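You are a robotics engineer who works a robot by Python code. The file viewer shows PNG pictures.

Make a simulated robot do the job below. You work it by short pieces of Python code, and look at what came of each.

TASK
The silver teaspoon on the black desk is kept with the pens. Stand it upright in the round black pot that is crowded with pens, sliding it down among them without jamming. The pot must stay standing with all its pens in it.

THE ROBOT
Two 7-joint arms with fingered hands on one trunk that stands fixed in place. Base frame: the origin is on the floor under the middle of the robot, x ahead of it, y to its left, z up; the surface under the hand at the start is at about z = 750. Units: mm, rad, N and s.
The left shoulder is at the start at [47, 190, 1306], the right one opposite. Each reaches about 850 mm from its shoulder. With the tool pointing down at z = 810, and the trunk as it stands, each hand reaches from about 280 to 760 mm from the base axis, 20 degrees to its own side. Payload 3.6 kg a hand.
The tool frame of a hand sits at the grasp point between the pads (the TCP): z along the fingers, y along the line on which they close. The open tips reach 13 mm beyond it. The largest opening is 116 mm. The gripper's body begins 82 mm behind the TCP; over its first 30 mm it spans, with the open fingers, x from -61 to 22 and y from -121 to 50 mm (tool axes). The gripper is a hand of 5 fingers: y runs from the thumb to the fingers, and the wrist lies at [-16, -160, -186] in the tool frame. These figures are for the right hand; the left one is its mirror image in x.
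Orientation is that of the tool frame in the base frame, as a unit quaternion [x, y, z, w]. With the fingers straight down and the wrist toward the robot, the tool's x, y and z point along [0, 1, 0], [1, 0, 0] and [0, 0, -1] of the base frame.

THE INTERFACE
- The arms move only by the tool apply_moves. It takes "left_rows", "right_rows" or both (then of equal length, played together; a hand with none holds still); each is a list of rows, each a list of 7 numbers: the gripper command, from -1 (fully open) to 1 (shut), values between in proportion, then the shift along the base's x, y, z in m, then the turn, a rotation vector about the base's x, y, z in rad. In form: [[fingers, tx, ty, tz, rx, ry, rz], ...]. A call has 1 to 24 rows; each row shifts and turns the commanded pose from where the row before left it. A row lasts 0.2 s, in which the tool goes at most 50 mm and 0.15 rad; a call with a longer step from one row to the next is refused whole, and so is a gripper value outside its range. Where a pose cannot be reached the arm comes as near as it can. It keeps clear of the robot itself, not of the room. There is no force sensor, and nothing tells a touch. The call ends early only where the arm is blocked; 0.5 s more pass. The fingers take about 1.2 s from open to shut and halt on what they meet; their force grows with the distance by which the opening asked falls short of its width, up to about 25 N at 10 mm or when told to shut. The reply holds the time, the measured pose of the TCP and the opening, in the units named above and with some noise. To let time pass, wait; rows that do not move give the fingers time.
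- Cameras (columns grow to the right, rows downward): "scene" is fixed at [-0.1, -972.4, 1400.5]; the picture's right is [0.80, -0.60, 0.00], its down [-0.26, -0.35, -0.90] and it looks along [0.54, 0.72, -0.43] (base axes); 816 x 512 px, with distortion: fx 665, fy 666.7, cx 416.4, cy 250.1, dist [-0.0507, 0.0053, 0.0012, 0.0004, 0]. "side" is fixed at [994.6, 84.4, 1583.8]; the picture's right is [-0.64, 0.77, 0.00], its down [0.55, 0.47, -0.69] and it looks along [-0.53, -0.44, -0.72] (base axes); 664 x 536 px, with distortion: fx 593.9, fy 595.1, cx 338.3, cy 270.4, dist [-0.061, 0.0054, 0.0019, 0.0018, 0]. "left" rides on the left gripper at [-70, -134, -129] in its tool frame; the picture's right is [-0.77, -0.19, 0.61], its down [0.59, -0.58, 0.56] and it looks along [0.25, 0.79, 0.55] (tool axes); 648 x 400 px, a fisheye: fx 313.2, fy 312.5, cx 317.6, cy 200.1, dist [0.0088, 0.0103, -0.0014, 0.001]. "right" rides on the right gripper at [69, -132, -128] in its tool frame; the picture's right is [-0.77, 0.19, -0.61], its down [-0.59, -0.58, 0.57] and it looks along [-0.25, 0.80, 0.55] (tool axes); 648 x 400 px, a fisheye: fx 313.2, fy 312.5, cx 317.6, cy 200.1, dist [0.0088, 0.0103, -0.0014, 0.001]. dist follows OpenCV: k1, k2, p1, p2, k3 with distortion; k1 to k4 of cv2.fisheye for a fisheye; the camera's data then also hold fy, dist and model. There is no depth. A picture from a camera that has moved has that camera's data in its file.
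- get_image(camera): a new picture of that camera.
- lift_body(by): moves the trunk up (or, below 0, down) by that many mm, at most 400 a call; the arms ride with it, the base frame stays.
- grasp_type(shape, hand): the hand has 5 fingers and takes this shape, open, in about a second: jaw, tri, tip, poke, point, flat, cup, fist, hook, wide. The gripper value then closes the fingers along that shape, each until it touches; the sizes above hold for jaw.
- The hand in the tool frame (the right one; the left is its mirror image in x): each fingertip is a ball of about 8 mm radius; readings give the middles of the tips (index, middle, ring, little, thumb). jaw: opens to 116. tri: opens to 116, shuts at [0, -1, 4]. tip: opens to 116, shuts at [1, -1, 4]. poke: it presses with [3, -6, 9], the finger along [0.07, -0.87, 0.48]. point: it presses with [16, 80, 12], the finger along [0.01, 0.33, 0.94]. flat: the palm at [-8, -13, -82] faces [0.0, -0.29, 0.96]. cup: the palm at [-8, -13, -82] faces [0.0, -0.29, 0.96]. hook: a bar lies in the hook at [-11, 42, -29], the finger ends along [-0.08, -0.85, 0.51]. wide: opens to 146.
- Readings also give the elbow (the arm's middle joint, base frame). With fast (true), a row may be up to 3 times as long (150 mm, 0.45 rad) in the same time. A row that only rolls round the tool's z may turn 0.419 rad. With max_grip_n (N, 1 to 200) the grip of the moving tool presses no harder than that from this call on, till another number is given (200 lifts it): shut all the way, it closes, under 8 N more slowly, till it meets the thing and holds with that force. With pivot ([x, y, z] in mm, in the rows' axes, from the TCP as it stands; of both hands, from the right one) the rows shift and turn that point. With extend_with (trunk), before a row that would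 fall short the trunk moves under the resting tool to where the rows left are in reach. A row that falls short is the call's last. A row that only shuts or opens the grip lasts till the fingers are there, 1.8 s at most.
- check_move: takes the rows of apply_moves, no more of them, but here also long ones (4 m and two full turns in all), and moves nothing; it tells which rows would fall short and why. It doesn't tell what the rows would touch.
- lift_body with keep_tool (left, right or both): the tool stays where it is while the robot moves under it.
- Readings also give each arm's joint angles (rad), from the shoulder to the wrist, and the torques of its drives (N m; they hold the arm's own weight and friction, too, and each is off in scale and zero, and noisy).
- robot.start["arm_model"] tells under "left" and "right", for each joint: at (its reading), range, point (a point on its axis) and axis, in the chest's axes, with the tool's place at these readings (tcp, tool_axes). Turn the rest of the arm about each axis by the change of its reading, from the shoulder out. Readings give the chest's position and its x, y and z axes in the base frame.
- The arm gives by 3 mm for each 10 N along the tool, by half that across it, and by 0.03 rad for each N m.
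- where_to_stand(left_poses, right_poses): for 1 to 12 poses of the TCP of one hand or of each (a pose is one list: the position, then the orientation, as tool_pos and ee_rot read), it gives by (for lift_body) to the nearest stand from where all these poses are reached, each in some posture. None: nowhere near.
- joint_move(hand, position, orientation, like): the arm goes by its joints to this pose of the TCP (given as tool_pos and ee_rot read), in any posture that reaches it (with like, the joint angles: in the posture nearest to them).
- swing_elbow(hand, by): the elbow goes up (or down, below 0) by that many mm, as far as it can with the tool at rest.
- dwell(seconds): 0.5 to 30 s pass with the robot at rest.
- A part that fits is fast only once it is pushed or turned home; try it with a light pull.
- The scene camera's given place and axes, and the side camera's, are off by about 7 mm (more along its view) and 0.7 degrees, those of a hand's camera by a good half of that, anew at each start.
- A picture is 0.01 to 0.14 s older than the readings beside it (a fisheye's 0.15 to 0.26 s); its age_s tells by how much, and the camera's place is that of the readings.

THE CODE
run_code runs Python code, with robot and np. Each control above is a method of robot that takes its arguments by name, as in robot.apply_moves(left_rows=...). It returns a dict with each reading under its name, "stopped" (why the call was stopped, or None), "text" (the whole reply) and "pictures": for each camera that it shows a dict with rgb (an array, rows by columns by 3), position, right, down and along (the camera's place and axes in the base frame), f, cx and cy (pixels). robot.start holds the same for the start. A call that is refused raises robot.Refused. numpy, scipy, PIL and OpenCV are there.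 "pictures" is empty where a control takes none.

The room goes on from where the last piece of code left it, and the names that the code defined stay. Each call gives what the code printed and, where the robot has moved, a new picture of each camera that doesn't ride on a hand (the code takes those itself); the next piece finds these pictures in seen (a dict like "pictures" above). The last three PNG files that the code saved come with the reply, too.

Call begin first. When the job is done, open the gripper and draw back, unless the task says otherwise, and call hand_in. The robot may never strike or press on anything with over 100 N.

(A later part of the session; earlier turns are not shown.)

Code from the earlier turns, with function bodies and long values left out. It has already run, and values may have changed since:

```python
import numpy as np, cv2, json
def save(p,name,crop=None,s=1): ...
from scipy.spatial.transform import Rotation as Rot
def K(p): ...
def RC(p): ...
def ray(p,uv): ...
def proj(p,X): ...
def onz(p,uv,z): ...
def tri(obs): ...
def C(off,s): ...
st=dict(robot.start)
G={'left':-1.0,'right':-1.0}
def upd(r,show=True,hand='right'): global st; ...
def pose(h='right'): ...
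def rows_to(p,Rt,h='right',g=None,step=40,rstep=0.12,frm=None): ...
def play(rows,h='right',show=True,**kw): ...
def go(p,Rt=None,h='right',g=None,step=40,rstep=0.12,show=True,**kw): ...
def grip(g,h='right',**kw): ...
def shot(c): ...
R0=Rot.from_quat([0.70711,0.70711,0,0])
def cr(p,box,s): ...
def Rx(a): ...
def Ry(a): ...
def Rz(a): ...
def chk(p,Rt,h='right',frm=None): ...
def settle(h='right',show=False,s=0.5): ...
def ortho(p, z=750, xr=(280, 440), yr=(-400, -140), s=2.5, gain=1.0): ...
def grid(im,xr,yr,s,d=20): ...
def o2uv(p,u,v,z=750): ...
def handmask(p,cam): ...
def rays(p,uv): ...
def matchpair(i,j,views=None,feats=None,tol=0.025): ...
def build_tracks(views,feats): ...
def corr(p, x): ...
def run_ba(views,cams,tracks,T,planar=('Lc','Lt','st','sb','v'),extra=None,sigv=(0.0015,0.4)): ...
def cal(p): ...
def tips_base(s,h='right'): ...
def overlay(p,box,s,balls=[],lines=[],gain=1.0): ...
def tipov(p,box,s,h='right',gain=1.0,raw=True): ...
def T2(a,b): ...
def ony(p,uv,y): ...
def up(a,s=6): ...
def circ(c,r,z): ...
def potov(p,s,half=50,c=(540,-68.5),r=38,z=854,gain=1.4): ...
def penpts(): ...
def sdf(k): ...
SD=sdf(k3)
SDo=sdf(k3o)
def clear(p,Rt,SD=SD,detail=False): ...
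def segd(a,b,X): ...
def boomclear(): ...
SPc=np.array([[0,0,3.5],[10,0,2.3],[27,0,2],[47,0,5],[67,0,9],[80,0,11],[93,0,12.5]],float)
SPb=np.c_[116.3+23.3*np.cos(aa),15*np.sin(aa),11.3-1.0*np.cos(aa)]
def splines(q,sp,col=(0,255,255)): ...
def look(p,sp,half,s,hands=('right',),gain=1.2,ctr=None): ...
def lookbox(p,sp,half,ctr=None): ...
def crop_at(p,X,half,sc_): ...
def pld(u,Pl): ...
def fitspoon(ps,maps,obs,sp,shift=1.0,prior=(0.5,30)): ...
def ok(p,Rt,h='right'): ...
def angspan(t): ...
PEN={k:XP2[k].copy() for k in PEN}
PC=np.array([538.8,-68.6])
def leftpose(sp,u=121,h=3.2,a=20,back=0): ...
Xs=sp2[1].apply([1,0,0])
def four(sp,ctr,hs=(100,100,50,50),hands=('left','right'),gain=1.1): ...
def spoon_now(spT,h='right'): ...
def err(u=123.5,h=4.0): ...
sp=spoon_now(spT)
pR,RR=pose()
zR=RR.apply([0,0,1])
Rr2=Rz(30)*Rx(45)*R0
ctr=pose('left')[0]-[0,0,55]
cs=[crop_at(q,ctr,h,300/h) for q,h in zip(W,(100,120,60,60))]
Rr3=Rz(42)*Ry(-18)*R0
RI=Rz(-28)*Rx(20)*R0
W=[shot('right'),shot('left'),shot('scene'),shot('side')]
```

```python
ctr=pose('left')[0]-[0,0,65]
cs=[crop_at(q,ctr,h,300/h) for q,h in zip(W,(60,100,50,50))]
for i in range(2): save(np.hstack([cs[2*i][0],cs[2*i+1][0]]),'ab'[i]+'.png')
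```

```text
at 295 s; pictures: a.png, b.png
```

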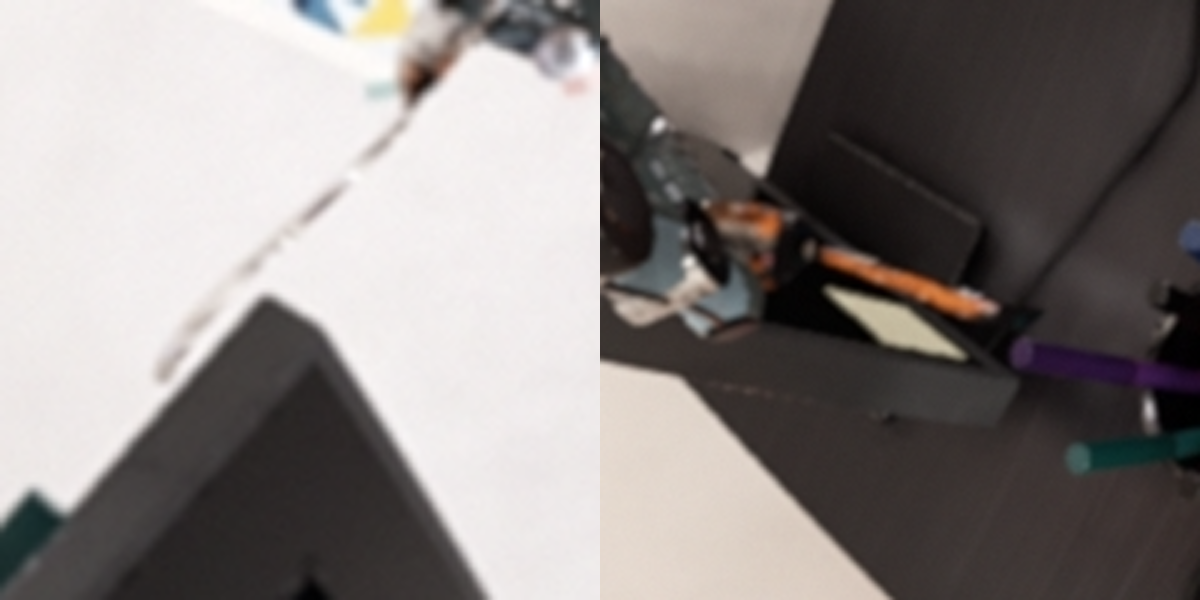

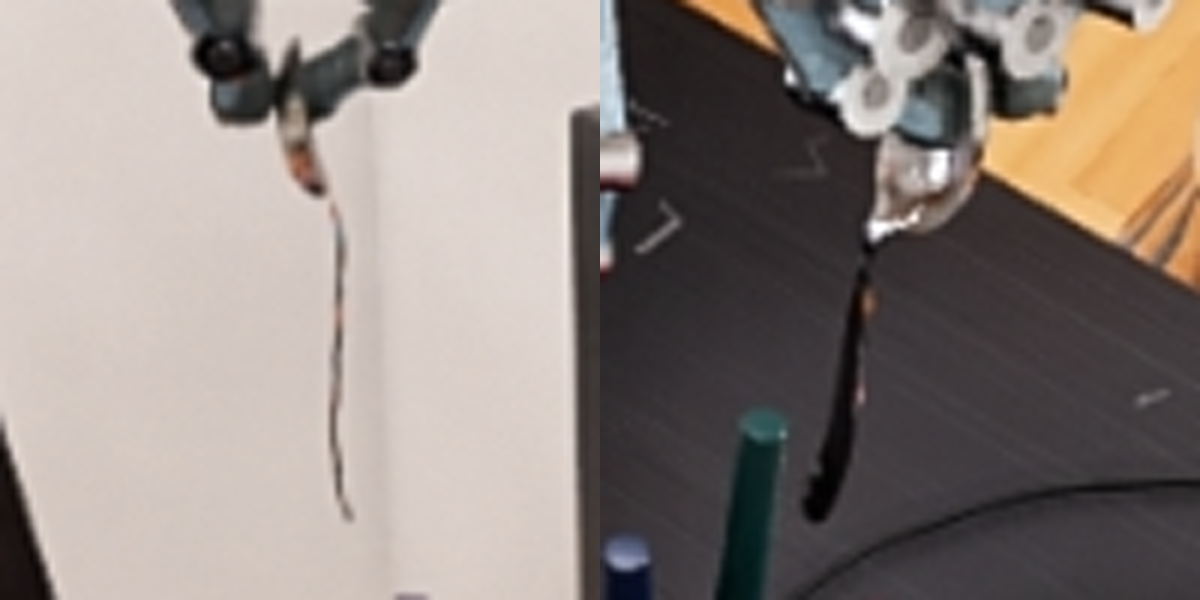

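```python
obsS=[dict(neck=(411,106),end=(159,381),cl=[(350,180),(285,240),(220,303)]),
dict(neck=(212,247),cl=[(260,268),(330,295),(380,307)]),
dict(tip=(297,38),neck=(327,197),end=(349,520),cl=[(341,260),(338,340),(335,430)]),
dict(neck=(272,238),end=(214,520),out=[(280,150),(275,200),(385,130),(372,190),(330,227)],cl=[(258,300),(247,380),(236,450)])]
print(tri([(cal(W[i]),cs[i][1](*obsS[i]['end'])) for i in (0,2,3)]))
p,Rt=pose('left')
Rs=Rt*Ry(-20)*Rot.from_matrix(np.array([[0,0,-1],[-1,0,0],[0,1,0]]).T)
print(np.linalg.det(Rs.as_matrix()),Rs.as_matrix().T)
sp3=fitspoon(W,[c[1] for c in cs],obsS,(p+Rt.apply([-2,-3,4])-Rs.apply([125,0,2.5]),Rs),shift=1.2)
spL=(Rt.inv().apply(sp3[0]-p),Rt.inv()*sp3[1])
print('tips in spoon frame',sp3[1].inv().apply(tips_base(st,'left')[[0,4]]-sp3[0]))
endL=spL[0]+spL[1].apply(SPc[0]);print('end in tool',endL,'end-TCP',Rt.apply(endL))
SPall=spL[0]+spL[1].apply(np.vstack([SPb,SPc]))
res=[]
for yaw in range(-50,-9,4):
  for a in range(10,33,3):
    for b in (-4,0,3,6,9,12,15):
        Rt=Rz(yaw)*Ry(b)*Rx(a)*R0;e=Rt.apply(endL);best=None
        for dx,dy in [(0,0),(4,0),(-4,0),(0,4),(0,-4)]:
            xy=PC+[dx,dy]-e[:2]
            if np.linalg.norm(xy-PC)>16: continue
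            z=930
            while z+e[2]>750 and clear(np.r_[xy,z-1],Rt,SDo)>2.5: z-=1
            res.append((round(z+e[2],1),yaw,a,b,dx,dy,z,(xy-PC).round(1).tolist()))
res.sort()
for r in res[:20]: print(r)
```

```text
(array([550.9, -71. , 971.7]), [1.4, 0.8, 1.1])
1.0000000000000007 [[ 0.001 -0.002  1.   ]
 [-0.465 -0.885 -0.002]
 [ 0.885 -0.465 -0.002]]
rms 1.46 shifts [ 1.8  0.4  0.9  1.   0.  -0.5  0.4  0.3] sd [1.2 1.1 1. ] [0.7 0.6 6.1]
end [551.414 -72.104 971.055] neck [ 548.81   -73.238 1064.446] tip [ 541.384  -71.17  1110.457] 
 axes [[-0.12, 0.03, 0.99], [-0.39, -0.92, -0.02], [0.91, -0.39, 0.12]] zyx [167.477 -83.159 -10.704]
tips in spoon frame [[125.009  -1.306  12.451]
 [127.037  -3.642  -4.698]]
end in tool [-43.735  11.228 121.815] end-TCP [  10.114   -4.404 -129.445]
(np.float64(755.6), -18, 19, 0, 4, 0, 885, [-6.2, 5.1])
(np.float64(756.6), -30, 19, 0, 0, -4, 886, [-8.9, 3.1])
(np.float64(756.6), -22, 19, 0, 4, 0, 886, [-5.8, 5.8])
(np.float64(757.8), -18, 16, 0, 0, -4, 887, [-8.1, 7.5])
(np.float64(758.2), -30, 19, 3, -4, 0, 888, [-7.0, 3.7])
(np.float64(758.3), -34, 22, 3, 0, 4, 888, [-6.5, 2.3])
(np.float64(758.3), -30, 22, 3, 0, 4, 888, [-6.4, 1.8])
(np.float64(758.6), -34, 19, 0, 0, -4, 888, [-8.4, 3.7])
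(np.float64(759.2), -26, 19, 3, -4, 0, 889, [-7.2, 3.5])
(np.float64(759.2), -22, 19, 3, -4, 0, 889, [-7.5, 3.2])
(np.float64(759.7), -30, 22, 0, 0, 4, 889, [-12.3, 5.2])
(np.float64(759.7), -30, 22, 0, 4, 0, 889, [-8.3, 1.2])
(np.float64(760.2), -38, 19, 3, 0, -4, 890, [-2.5, 0.1])
(np.float64(760.2), -34, 19, 3, 0, -4, 890, [-2.7, -0.1])
(np.float64(760.3), -26, 22, 3, 0, 4, 890, [-6.2, 1.4])
(np.float64(760.6), -22, 19, 0, 0, 0, 890, [-9.8, 5.8])
(np.float64(761.1), -38, 19, 6, -4, 0, 891, [-1.1, -0.1])
(np.float64(761.3), -30, 22, 3, 4, 0, 891, [-2.4, -2.2])
(np.float64(761.3), -22, 22, 3, 0, 4, 891, [-6.0, 1.0])
(np.float64(761.6), -26, 19, 0, 0, -4, 891, [-9.3, 2.4])
at 295 s; pictures: none, as the robot has not moved
```

```python
RF=Rz(-28)*Ry(1)*Rx(19.5)*R0;eF=RF.apply(endL);xyF=PC+[0.5,-1.0]-eF[:2]
for z in (900,895,890,886,883): print(z,round(z+eF[2]),clear(np.r_[xyF,z],RF,SD,True),round(clear(np.r_[xyF,z],RF,SDo),1))
upd(robot.swing_elbow(hand='left',by=90),hand='left');print(boomclear())
go(np.r_[xyF,1085],RF,'left',step=8,show=False);settle('left')
for z in (1045,1005):
    go(np.r_[xyF,z],RF,'left',step=12,show=False);settle('left');print(st['left_tool_pos'],st['left_elbow'],boomclear())
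    if min(boomclear())<100: break
def potlook(hs=(75,100,50,60),z=880,gain=1.3,model=True):
    W=[shot('right'),shot('left'),shot('scene'),shot('side')];sp=spoon_now(spL,'left');ims=[]
    for p,h in zip(W,hs):
        q=cal(p);x0,y0=lookbox(p,None,h,np.r_[PC,z])
        ims.append(overlay(p,(x0,y0,x0+2*h,y0+2*h),300/h,[(q,X,4.5,(255,255,0)) for X in PEN.values()],(splines(q,sp) if model else [])+[(q,circ(PC,38,853.5),(0,255,0))],gain))
    save(np.hstack(ims[:2]),'a.png');save(np.hstack(ims[2:]),'b.png');print('end',sp[0]+sp[1].apply(SPc[0]));return W
Wn=potlook(z=910)
```

```text
900 770 {'purple': 12.8, 'blue': 10.7, 'greenNear': 12.7, 'greenFar': 17.0, 'pink': 12.0, 'black': 8.6, 'black2': 16.6, 'rim': 25.5} 5.7
895 765 {'purple': 10.8, 'blue': 9.4, 'greenNear': 10.8, 'greenFar': 13.0, 'pink': 9.5, 'black': 7.8, 'black2': 12.7, 'rim': 25.5} 5.0
890 760 {'purple': 9.8, 'blue': 8.7, 'greenNear': 7.9, 'greenFar': 9.7, 'pink': 8.4, 'black': 7.0, 'black2': 9.2, 'rim': 25.5} 4.2
886 756 {'purple': 9.2, 'blue': 7.7, 'greenNear': 6.0, 'greenFar': 7.8, 'pink': 7.5, 'black': 6.4, 'black2': 6.6, 'rim': 25.5} 2.5
883 753 {'purple': 8.7, 'blue': 5.7, 'greenNear': 4.7, 'greenFar': 6.7, 'pink': 6.5, 'black': 5.9, 'black2': 4.9, 'rim': 23.1} 0.5
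t 296.1 stopped None | left [541.5, -67.8, 1100.5] [0.843, 0.509, 0.149, -0.091] w 0.1 
  q [1.459, 0.538, -1.529, 1.829, 0.524, -1.286, 1.216] elbow [351.9, 240.4, 1358.7] 
  tips [[-2.1, 5.1, 5.0], [10.0, -17.0, -53.3], [25.5, -24.9, -65.5], [37.9, -27.2, -70.9], [-0.9, -11.4, 3.2]]
(219, 236, 304)
[530.4, -64.1, 1046.0] [347.6, 236.6, 1329.9] (200, 207, 261)
[531.4, -66.8, 1003.8] [342.1, 229.9, 1297.3] (175, 179, 235)
end [539.308 -72.197 874.239]
at 301 s; pictures: scene, side, a.png, b.png
```

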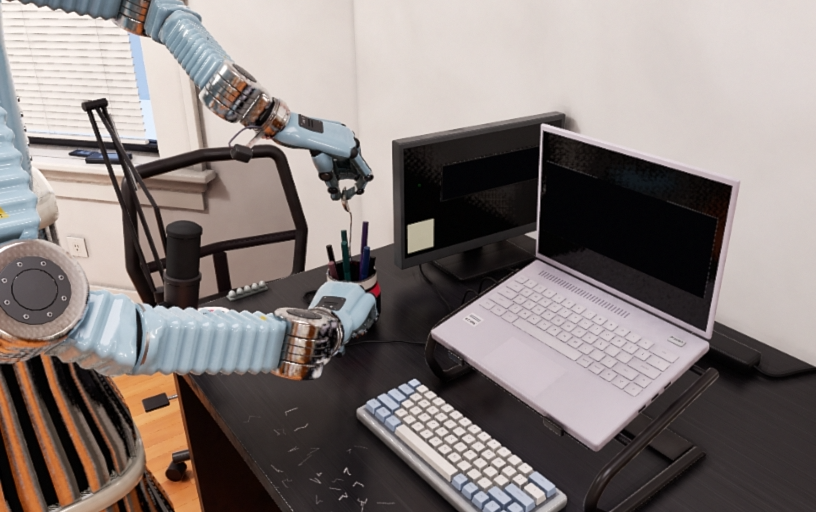

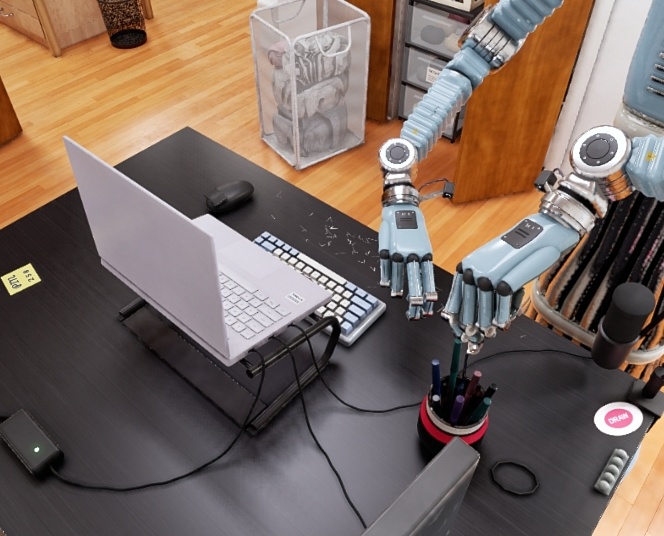

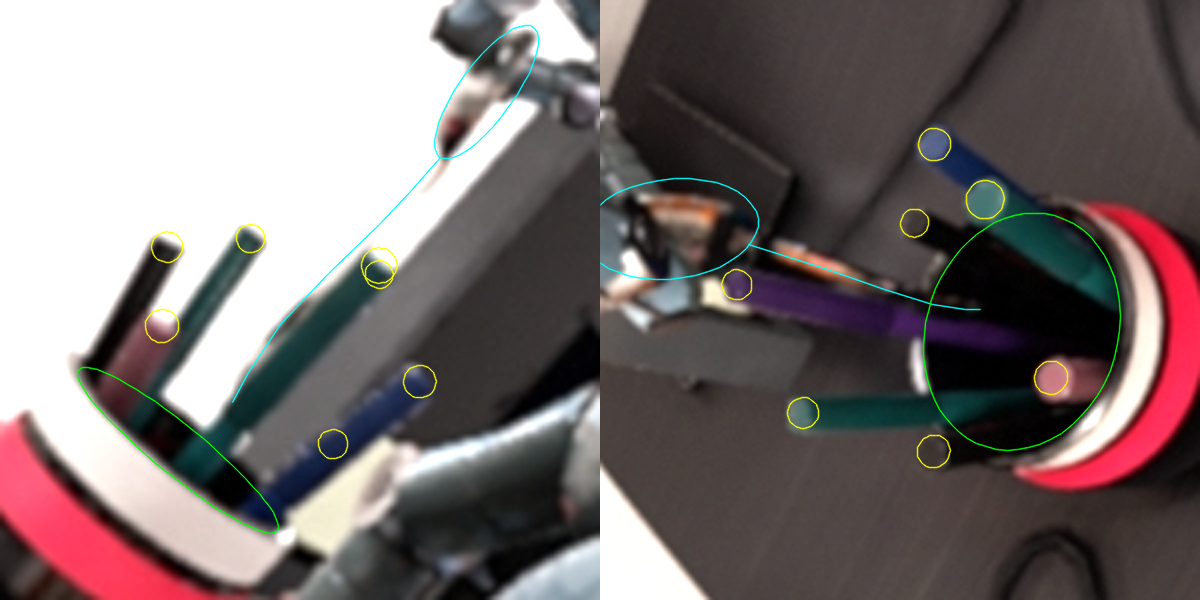

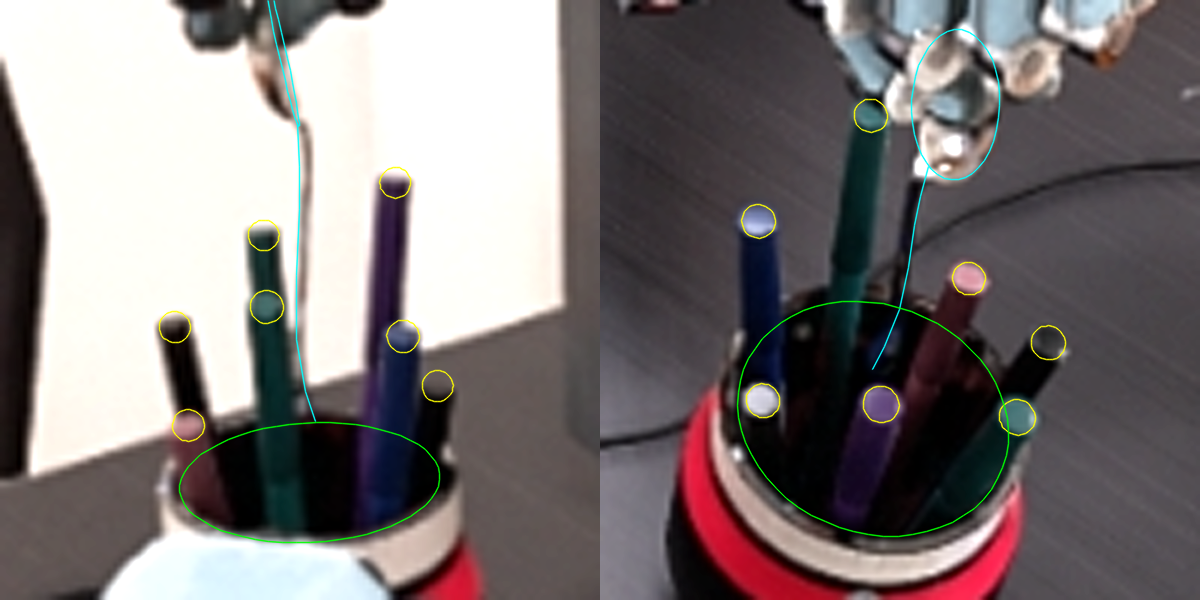

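```python
print(xyF)
def down(z,step=6,gain=0.6):
    p,Rt=pose('left');t=np.r_[p[:2]+gain*(xyF-p[:2]),z];Rn=Rot.from_rotvec(gain*(RF*Rt.inv()).as_rotvec())*Rt
    go(t,Rn,'left',step=step,show=False);settle('left');p,Rt=pose('left')
    print(p,np.degrees((Rt*RF.inv()).as_rotvec()).round(1),'end',(p+Rt.apply(endL)).round(1),'elbow',st['left_elbow'],boomclear(),'clear',round(clear(p,Rt),1),st['left_fingertips'][0],st['left_fingertips'][4])
down(975);down(945);down(915)
Wn=potlook(hs=(75,90,45,55),z=890)
```

```text
[531.647 -64.893]
[530.9 -64.8 976. ] [ 0.2  0.  -0.4] end [538.5 -69.  846.4] elbow [335.2, 228.2, 1284.0] (163, 165, 217) clear 25.5 [-2.0, 6.0, 3.7] [-1.8, -12.1, 3.5]
[532.8 -64.9 945. ] [ 0.3  0.  -0.6] end [540.3 -69.1 815.4] elbow [327.0, 220.0, 1264.5] (145, 147, 199) clear 25.5 [-2.0, 6.0, 3.7] [-1.8, -12.1, 3.5]
[532.8 -65.4 915.2] [0.2 0.1 0.1] end [540.2 -69.5 785.6] elbow [323.7, 209.4, 1244.9] (130, 133, 182) clear 13.7 [-2.0, 6.0, 3.7] [-1.8, -12.1, 3.5]
end [540.243 -69.538 785.565]
at 307 s; pictures: scene, side, a.png, b.png
```

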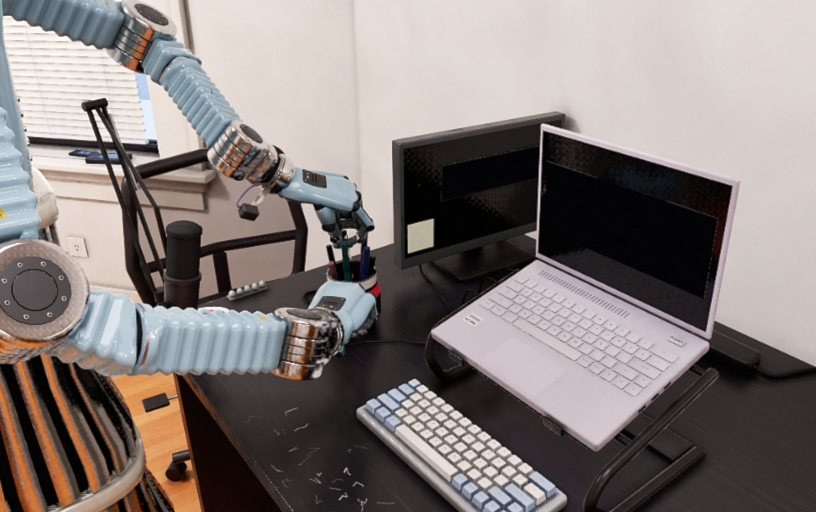

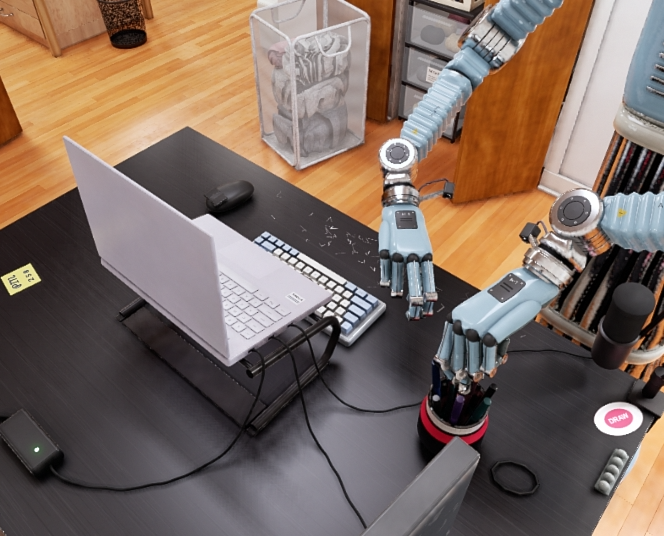

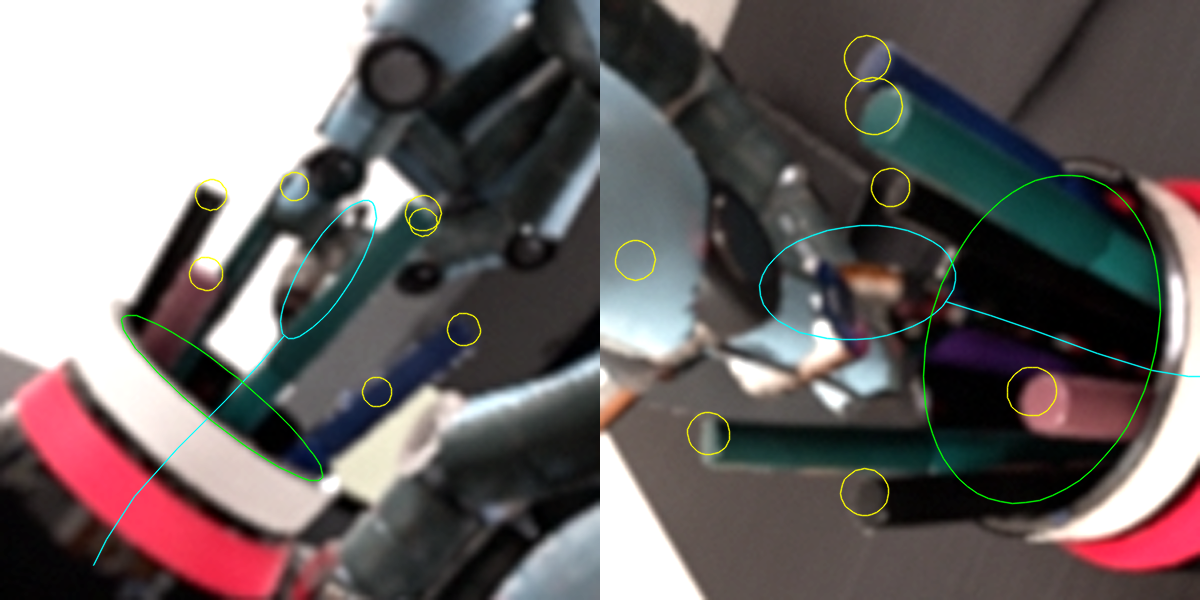

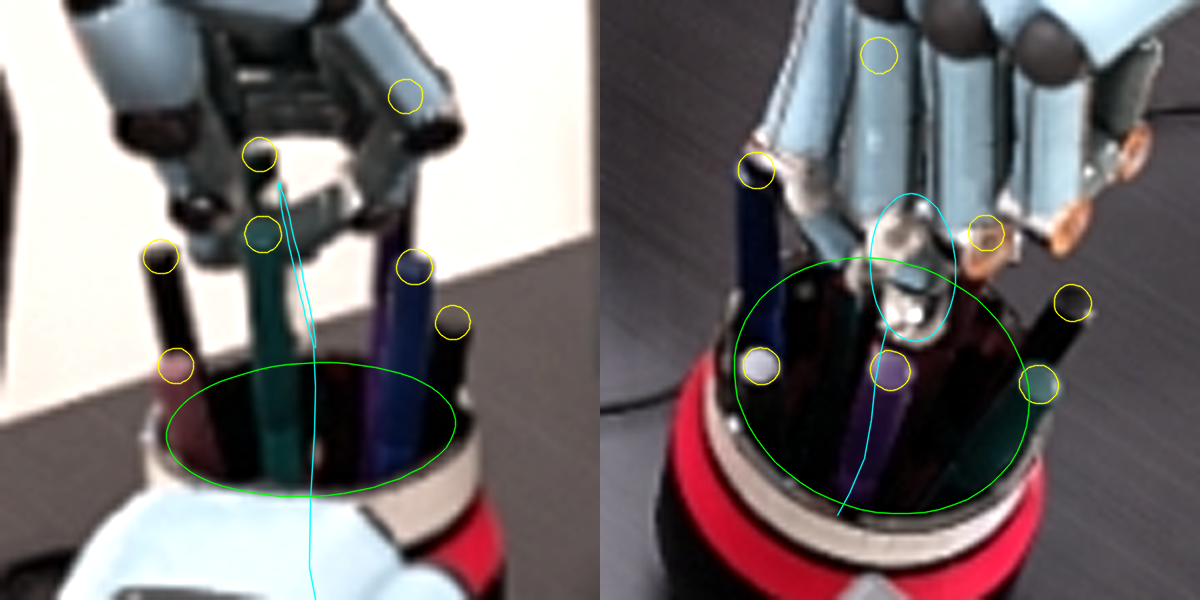

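```python
fr=[(Wn[1],Wn[0],Wn[2])]
for z in (902,895,890):
    down(z,step=3,gain=0.4);print(st['left_joint torques']);fr.append((shot('left'),shot('right'),shot('scene')))
save(np.vstack([np.hstack([cr(f[0],(290,205,400,315),3) for f in fr]),np.hstack([cr(f[1],(270,70,380,180),3) for f in fr]),np.hstack([cr(f[2],(316,215,382,281),5) for f in fr])]),'c.png')
Wn=potlook(hs=(75,90,45,55),z=890,model=False)
```

```text
[532.  -64.9 902.1] [-0.   0.1  0.2] end [539.5 -69.6 772.5] elbow [320.4, 208.0, 1230.6] (118, 122, 173) clear 9.1 [-2.0, 6.0, 3.7] [-1.8, -12.1, 3.5]
[10.88, 2.07, 5.12, 1.82, -1.28, -0.38, 0.2]
[532.4 -63.9 894. ] [-0.   0.1  0.2] end [539.9 -68.6 764.4] elbow [315.4, 209.6, 1232.8] (117, 119, 168) clear 6.9 [-2.0, 6.0, 3.7] [-1.8, -12.1, 3.5]
[11.03, 2.69, 5.19, 1.88, -1.26, -0.38, 0.21]
[530.  -65.8 889.6] [-0.   0.1  0.2] end [537.5 -70.5 760. ] elbow [314.0, 204.9, 1228.7] (115, 117, 165) clear 6.4 [-2.0, 6.0, 3.7] [-1.8, -12.1, 3.5]
[10.8, 2.3, 5.15, 1.8, -1.25, -0.38, 0.22]
end [537.518 -70.534 759.99 ]
at 311 s; pictures: scene, side, c.png, a.png, b.png
```

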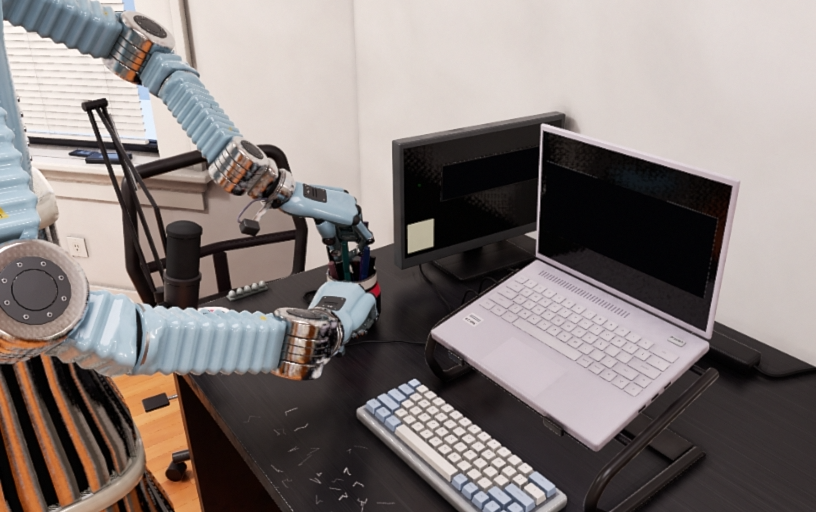

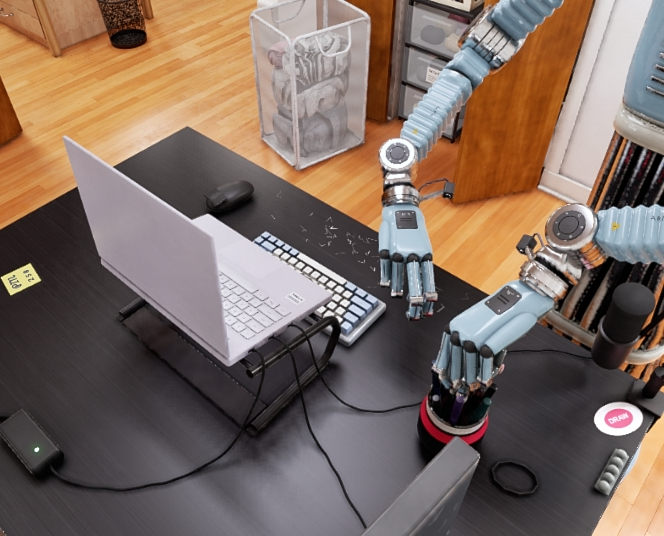

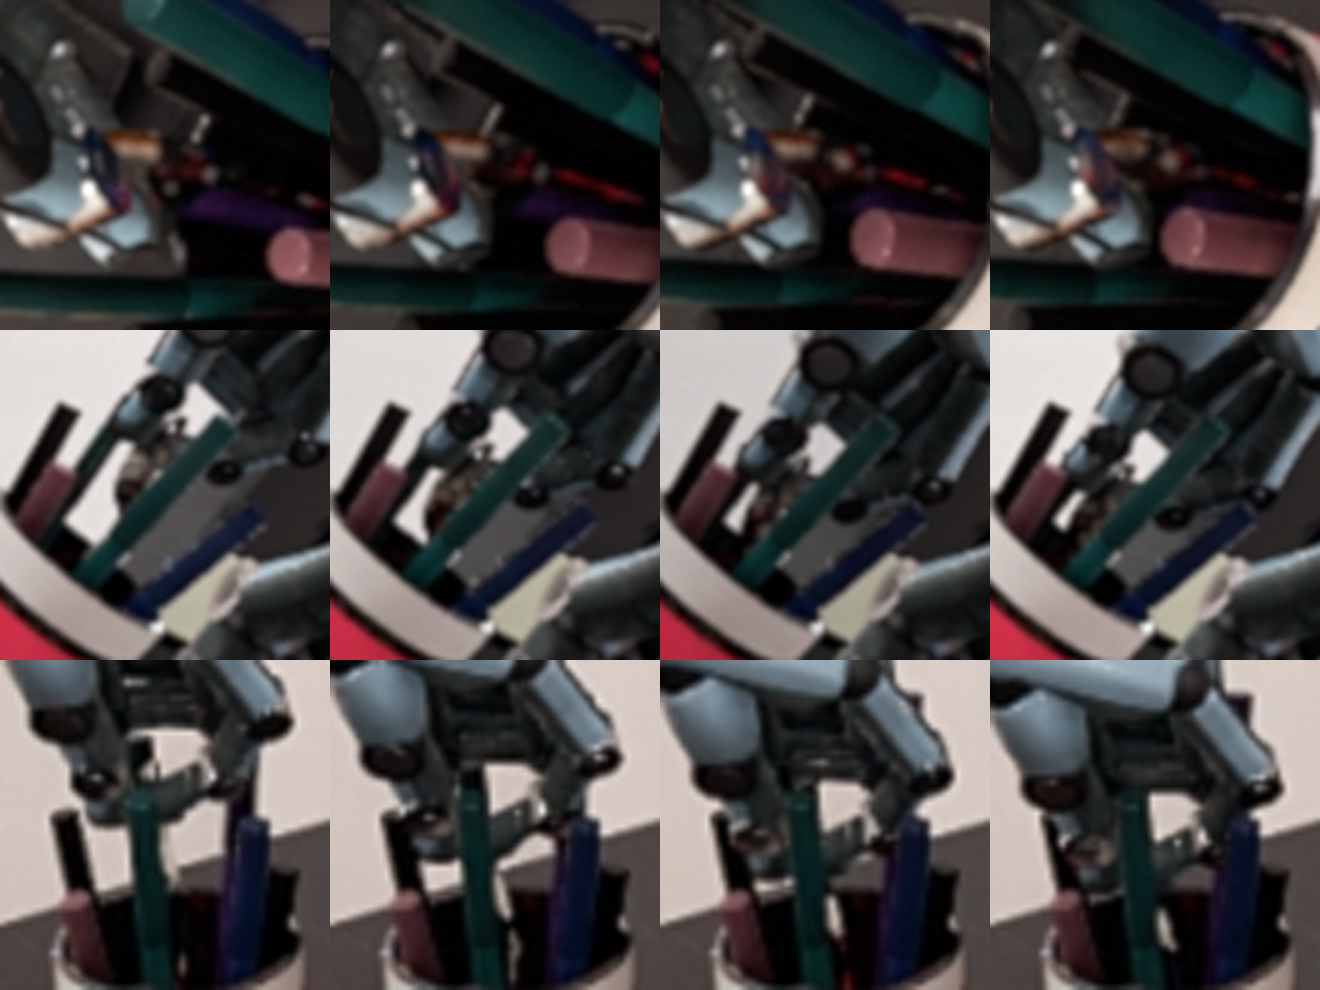

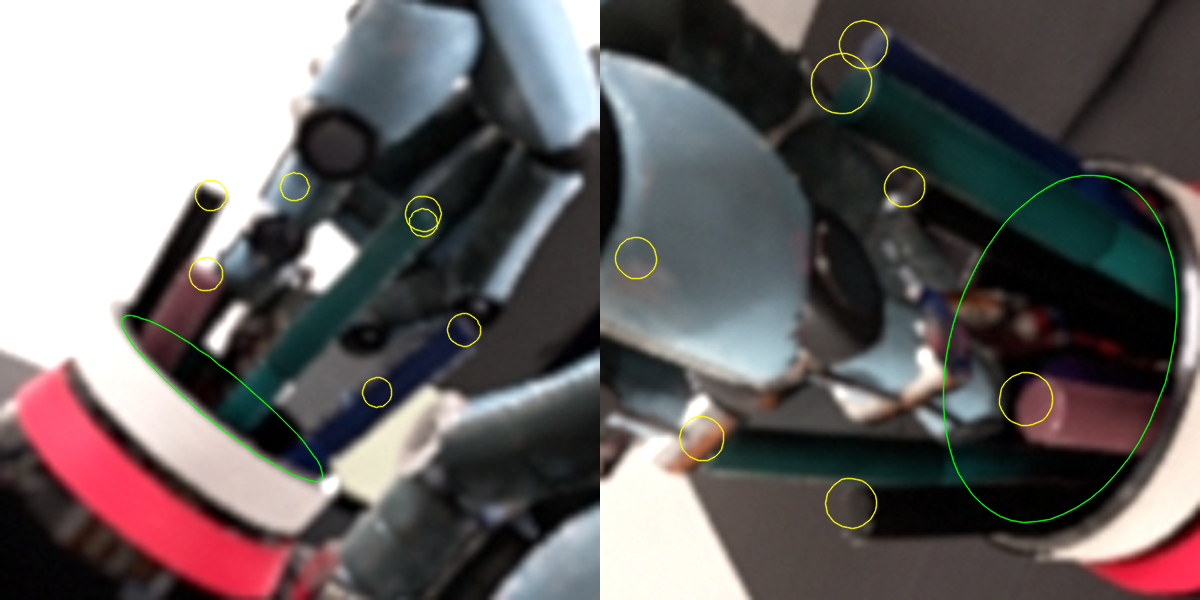

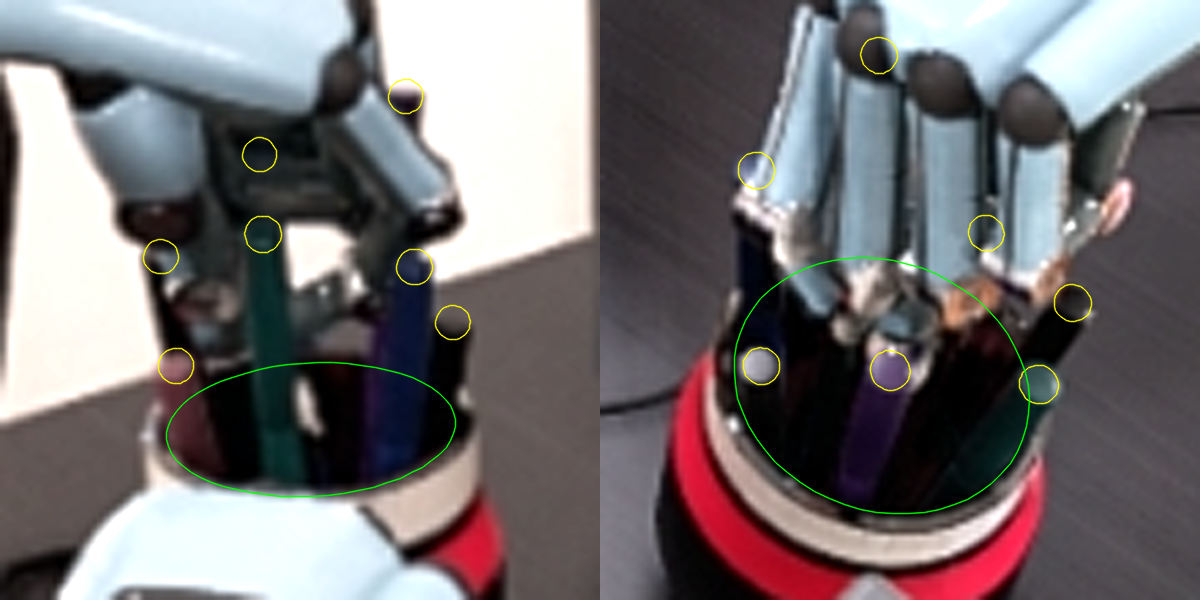

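```python
play([[1,0.0004,0.0002,-0.001,0,0,0]]*3,'left',show=False);settle('left',True)
p,Rt=pose('left');print(clear(p,Rt,SD,True),p+Rt.apply(endL))
fr=[(shot('left'),shot('right'),shot('scene'))]
play([[g,0,0,0,0,0,0] for g in np.linspace(0.98,0.80,10)],'left',show=False);settle('left',True,1.0)
fr.append((shot('left'),shot('right'),shot('scene')))
Wn=potlook(hs=(75,90,45,55),z=890,model=False)
save(np.vstack([np.hstack([cr(f[0],(290,205,400,315),4) for f in fr]),np.hstack([cr(f[1],(270,70,380,180),4) for f in fr])]),'c.png')
```

```text
t 312.8 stopped None | left [532.2, -65.6, 887.2] [0.845, 0.508, 0.14, -0.095] w 0.2 
  q [1.084, 0.297, -1.716, 1.356, 0.11, -1.011, 1.368] elbow [312.9, 202.1, 1226.3] 
  tips [[-2.0, 6.0, 3.7], [9.6, -18.9, -52.1], [24.9, -26.1, -61.5], [37.5, -27.3, -67.9], [-1.7, -11.1, 3.5]]
{'purple': 8.9, 'blue': 8.1, 'greenNear': 6.2, 'greenFar': 8.6, 'pink': 8.0, 'black': 7.4, 'black2': 6.9, 'rim': 26.9} [539.718 -70.334 757.59 ]
t 316.9 stopped None | left [532.2, -65.6, 887.3] [0.845, 0.508, 0.14, -0.095] w 11.5 
  q [1.084, 0.297, -1.714, 1.356, 0.11, -1.011, 1.368] elbow [312.9, 202.1, 1226.3] 
  tips [[-0.2, 14.3, 5.0], [7.8, -20.4, -44.0], [26.2, -26.4, -50.8], [36.1, -28.4, -59.9], [-0.2, -14.9, 3.8]]
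end [539.718 -70.334 757.69 ]
at 317 s; pictures: scene, side, a.png, b.png, c.png
```

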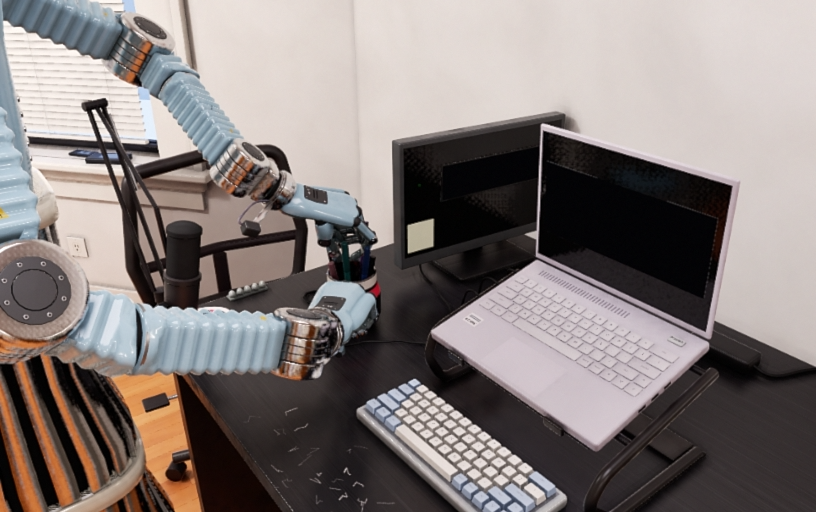

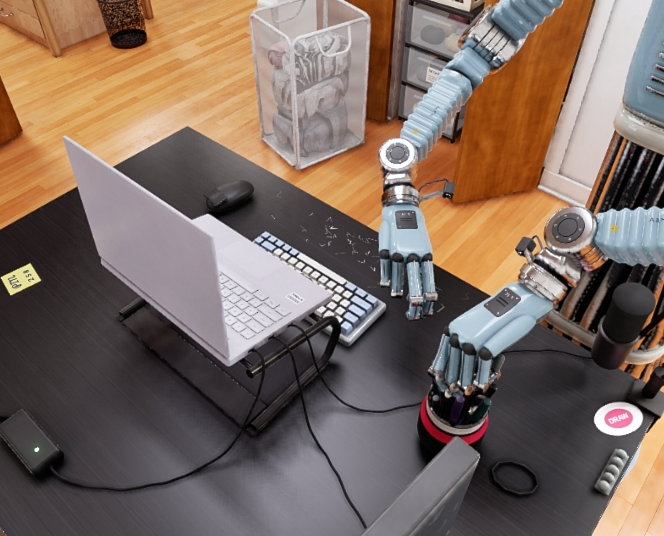

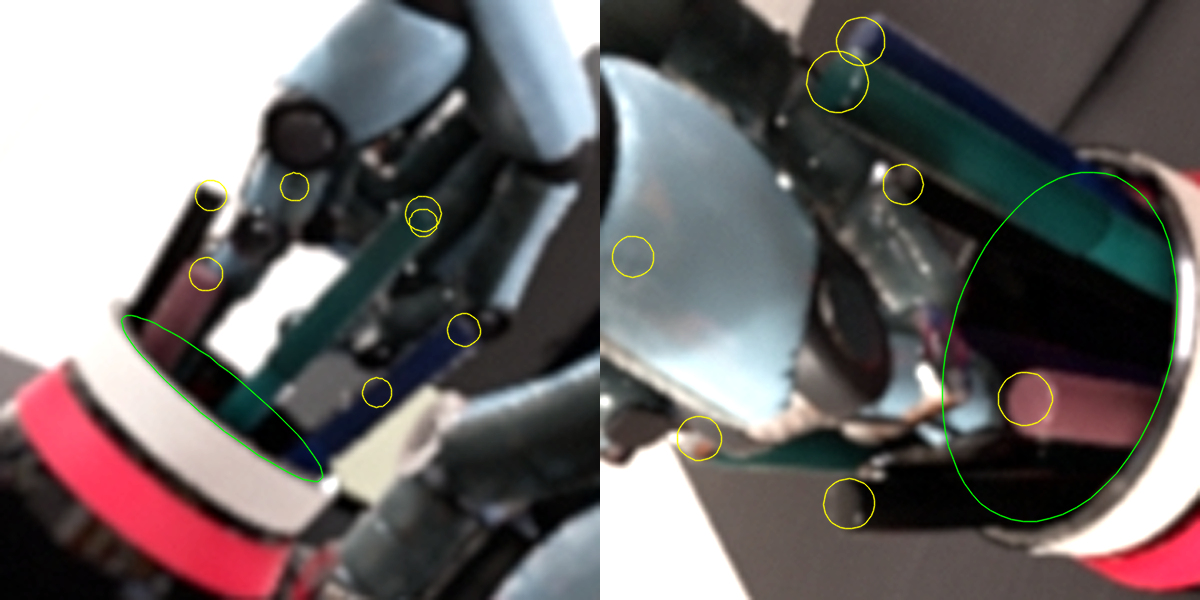

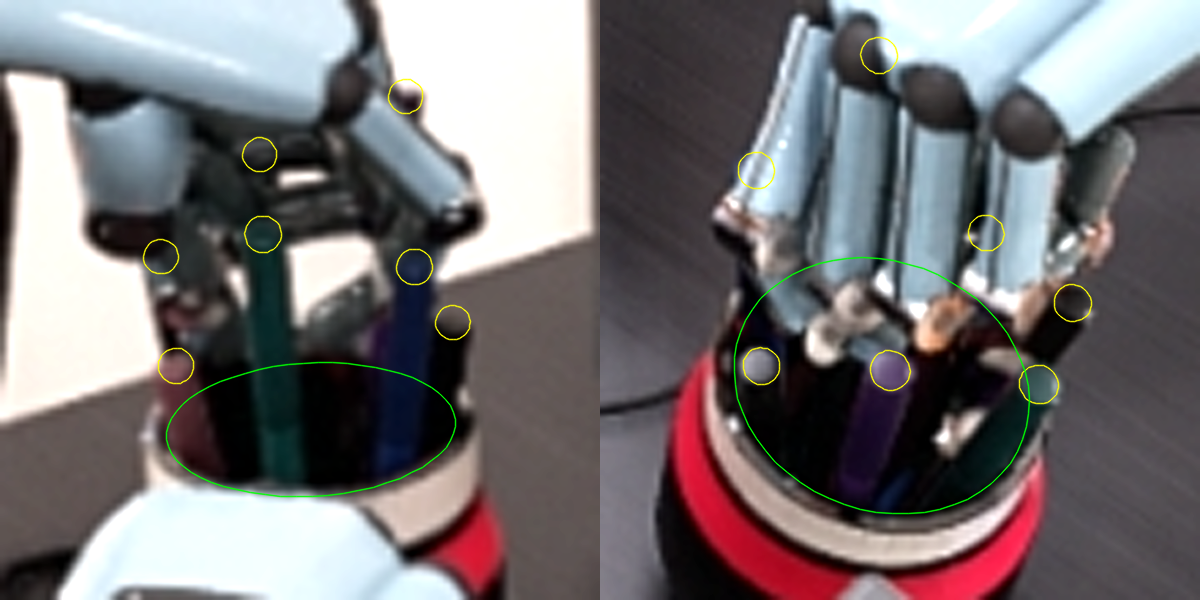

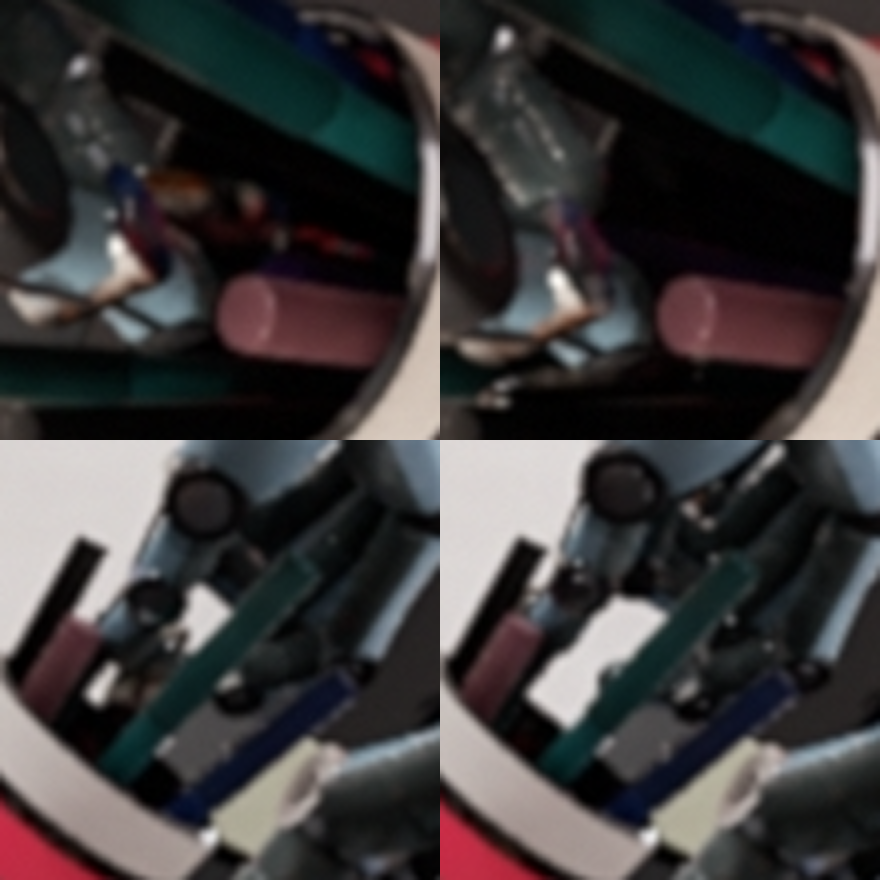

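```python
play([[G['left'],0,0,0.004,0,0,0]]*10+[[G['left'],0,0,0.012,0,0,0]]*8,'left',show=False);settle('left',True,1.0);print(boomclear())
Wn=potlook(hs=(75,70,45,55),z=880,model=False)
```

```text
t 321.9 stopped None | left [531.7, -64.3, 1023.9] [0.845, 0.508, 0.14, -0.095] w 11.5 
  q [1.309, 0.476, -1.607, 1.737, 0.358, -1.216, 1.272] elbow [345.7, 237.0, 1309.8] 
  tips [[-0.2, 14.3, 5.0], [7.8, -20.4, -44.0], [26.2, -26.4, -50.8], [36.1, -28.4, -59.9], [-0.2, -14.9, 3.8]]
(185, 190, 248)
end [539.218 -69.034 894.29 ]
at 322 s; pictures: scene, side, a.png, b.png
```

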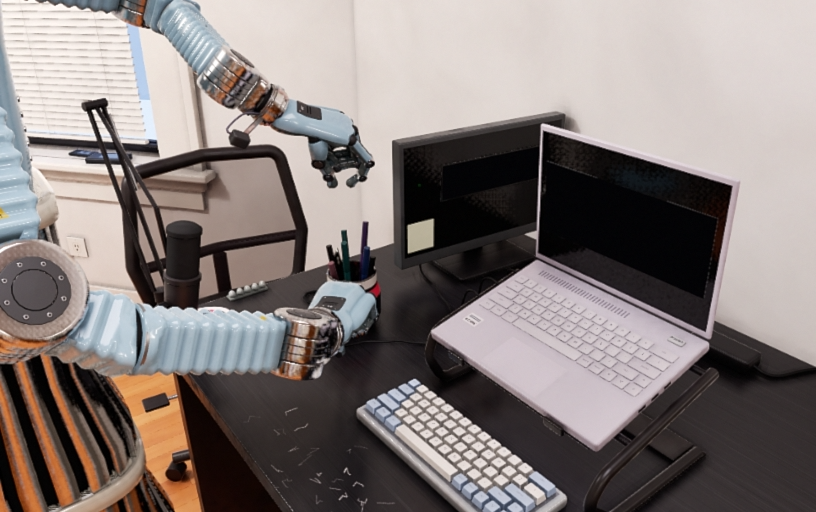

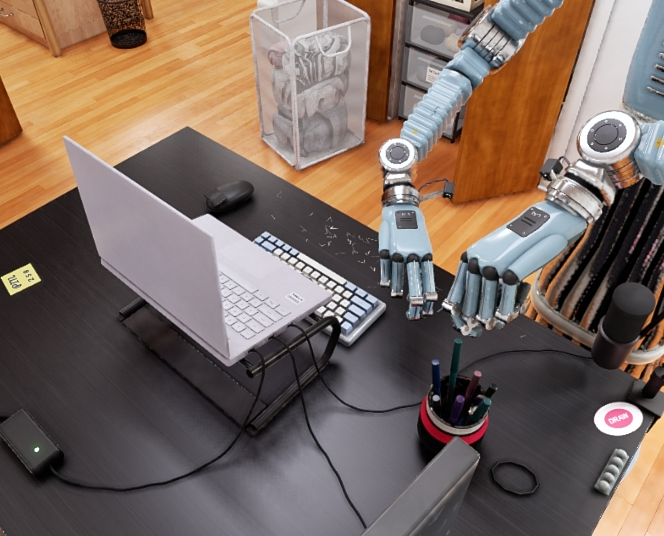

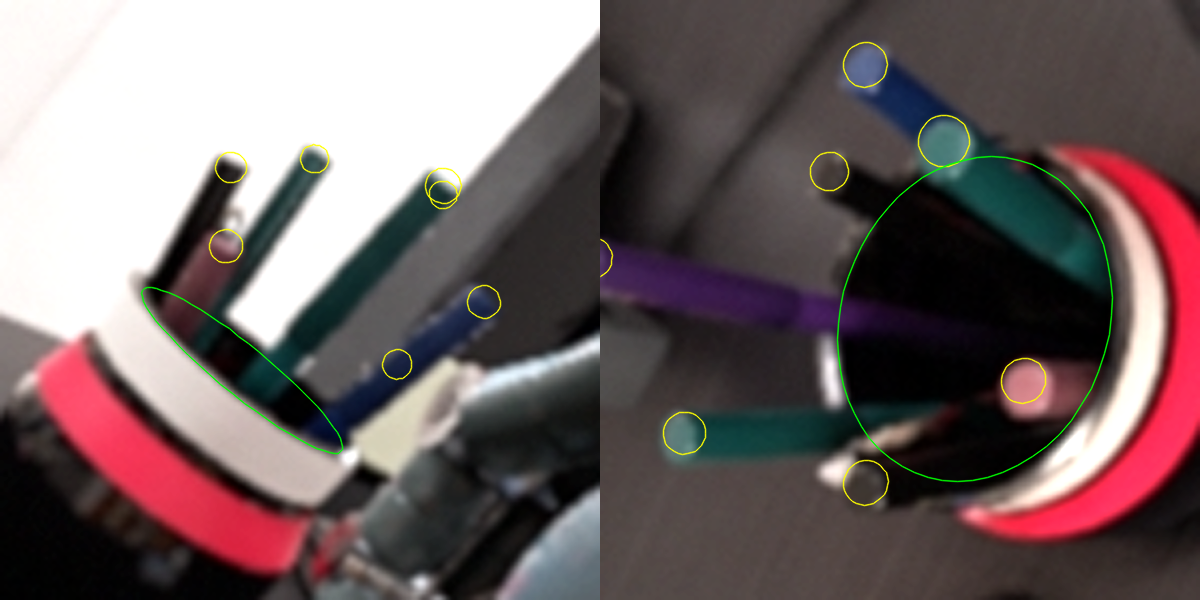

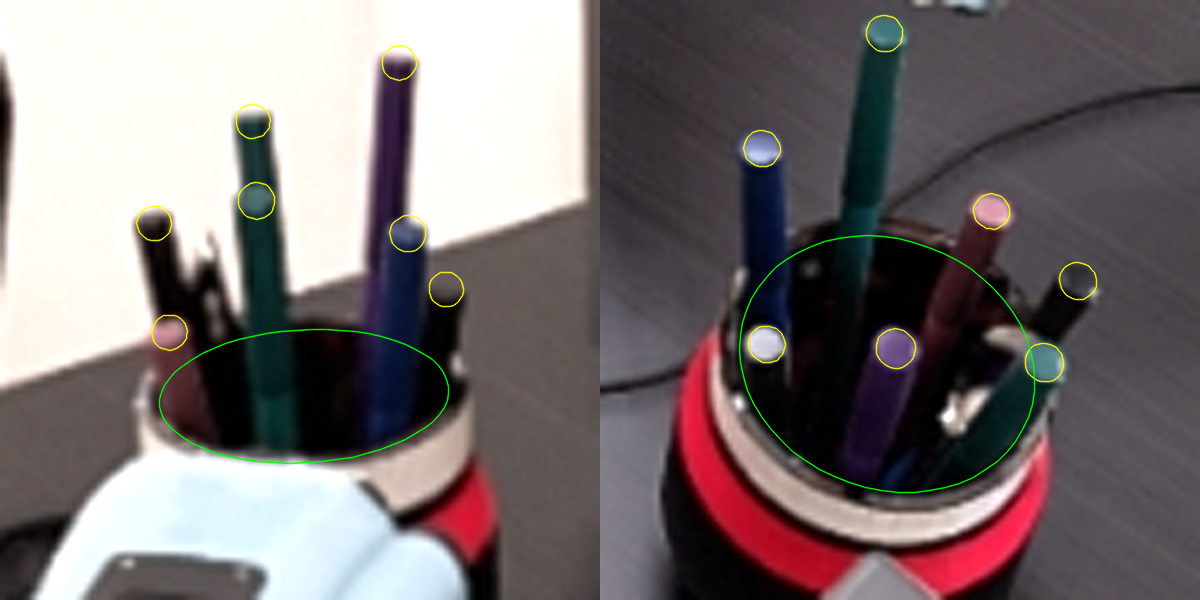

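```python
mp=[C(lookbox(p,None,h,np.r_[PC,880]),300/h) for p,h in zip(Wn,(75,70,45,55))]
print('tip',tri([(cal(Wn[0]),mp[0](235,209)),(cal(Wn[1]),mp[1](222,472)),(cal(Wn[2]),mp[2](208,232))]))
TV=[]
for camxy,yaw,b,a in [((520,-90,1170),-28,25,0),((470,-130,1130),-10,15,10),((470,-20,1130),-50,15,0)]:
    Rt=Rz(yaw)*Ry(b)*Rx(a)*R0;pt=np.array(camxy)-Rt.apply([-70,-134,-129])
    o=ok(pt,Rt,'left');print(pt,o)
    if o!='OK' or pt[0]>610 or pt[2]<975: continue
    go(pt,Rt,'left',step=25,rstep=0.1,show=False);settle('left');print(boomclear());TV.append(shot('left'))
ims=[np.clip(crop_at(p,np.r_[PC,850],65,4.5)[0]*1.6,0,255).astype(np.uint8) for p in TV]
if ims: save(np.hstack(ims),'a.png')
```

```text
tip (array([535.4, -28.8, 886.4]), [0.5, 0.7, 0.2])
[611.956 -59.614 996.455] OK
[584.046 -57.363 984.348] OK
(181, 191, 291)
[585.361 -48.581 970.714] OK
at 324 s; pictures: scene, side, a.png
```

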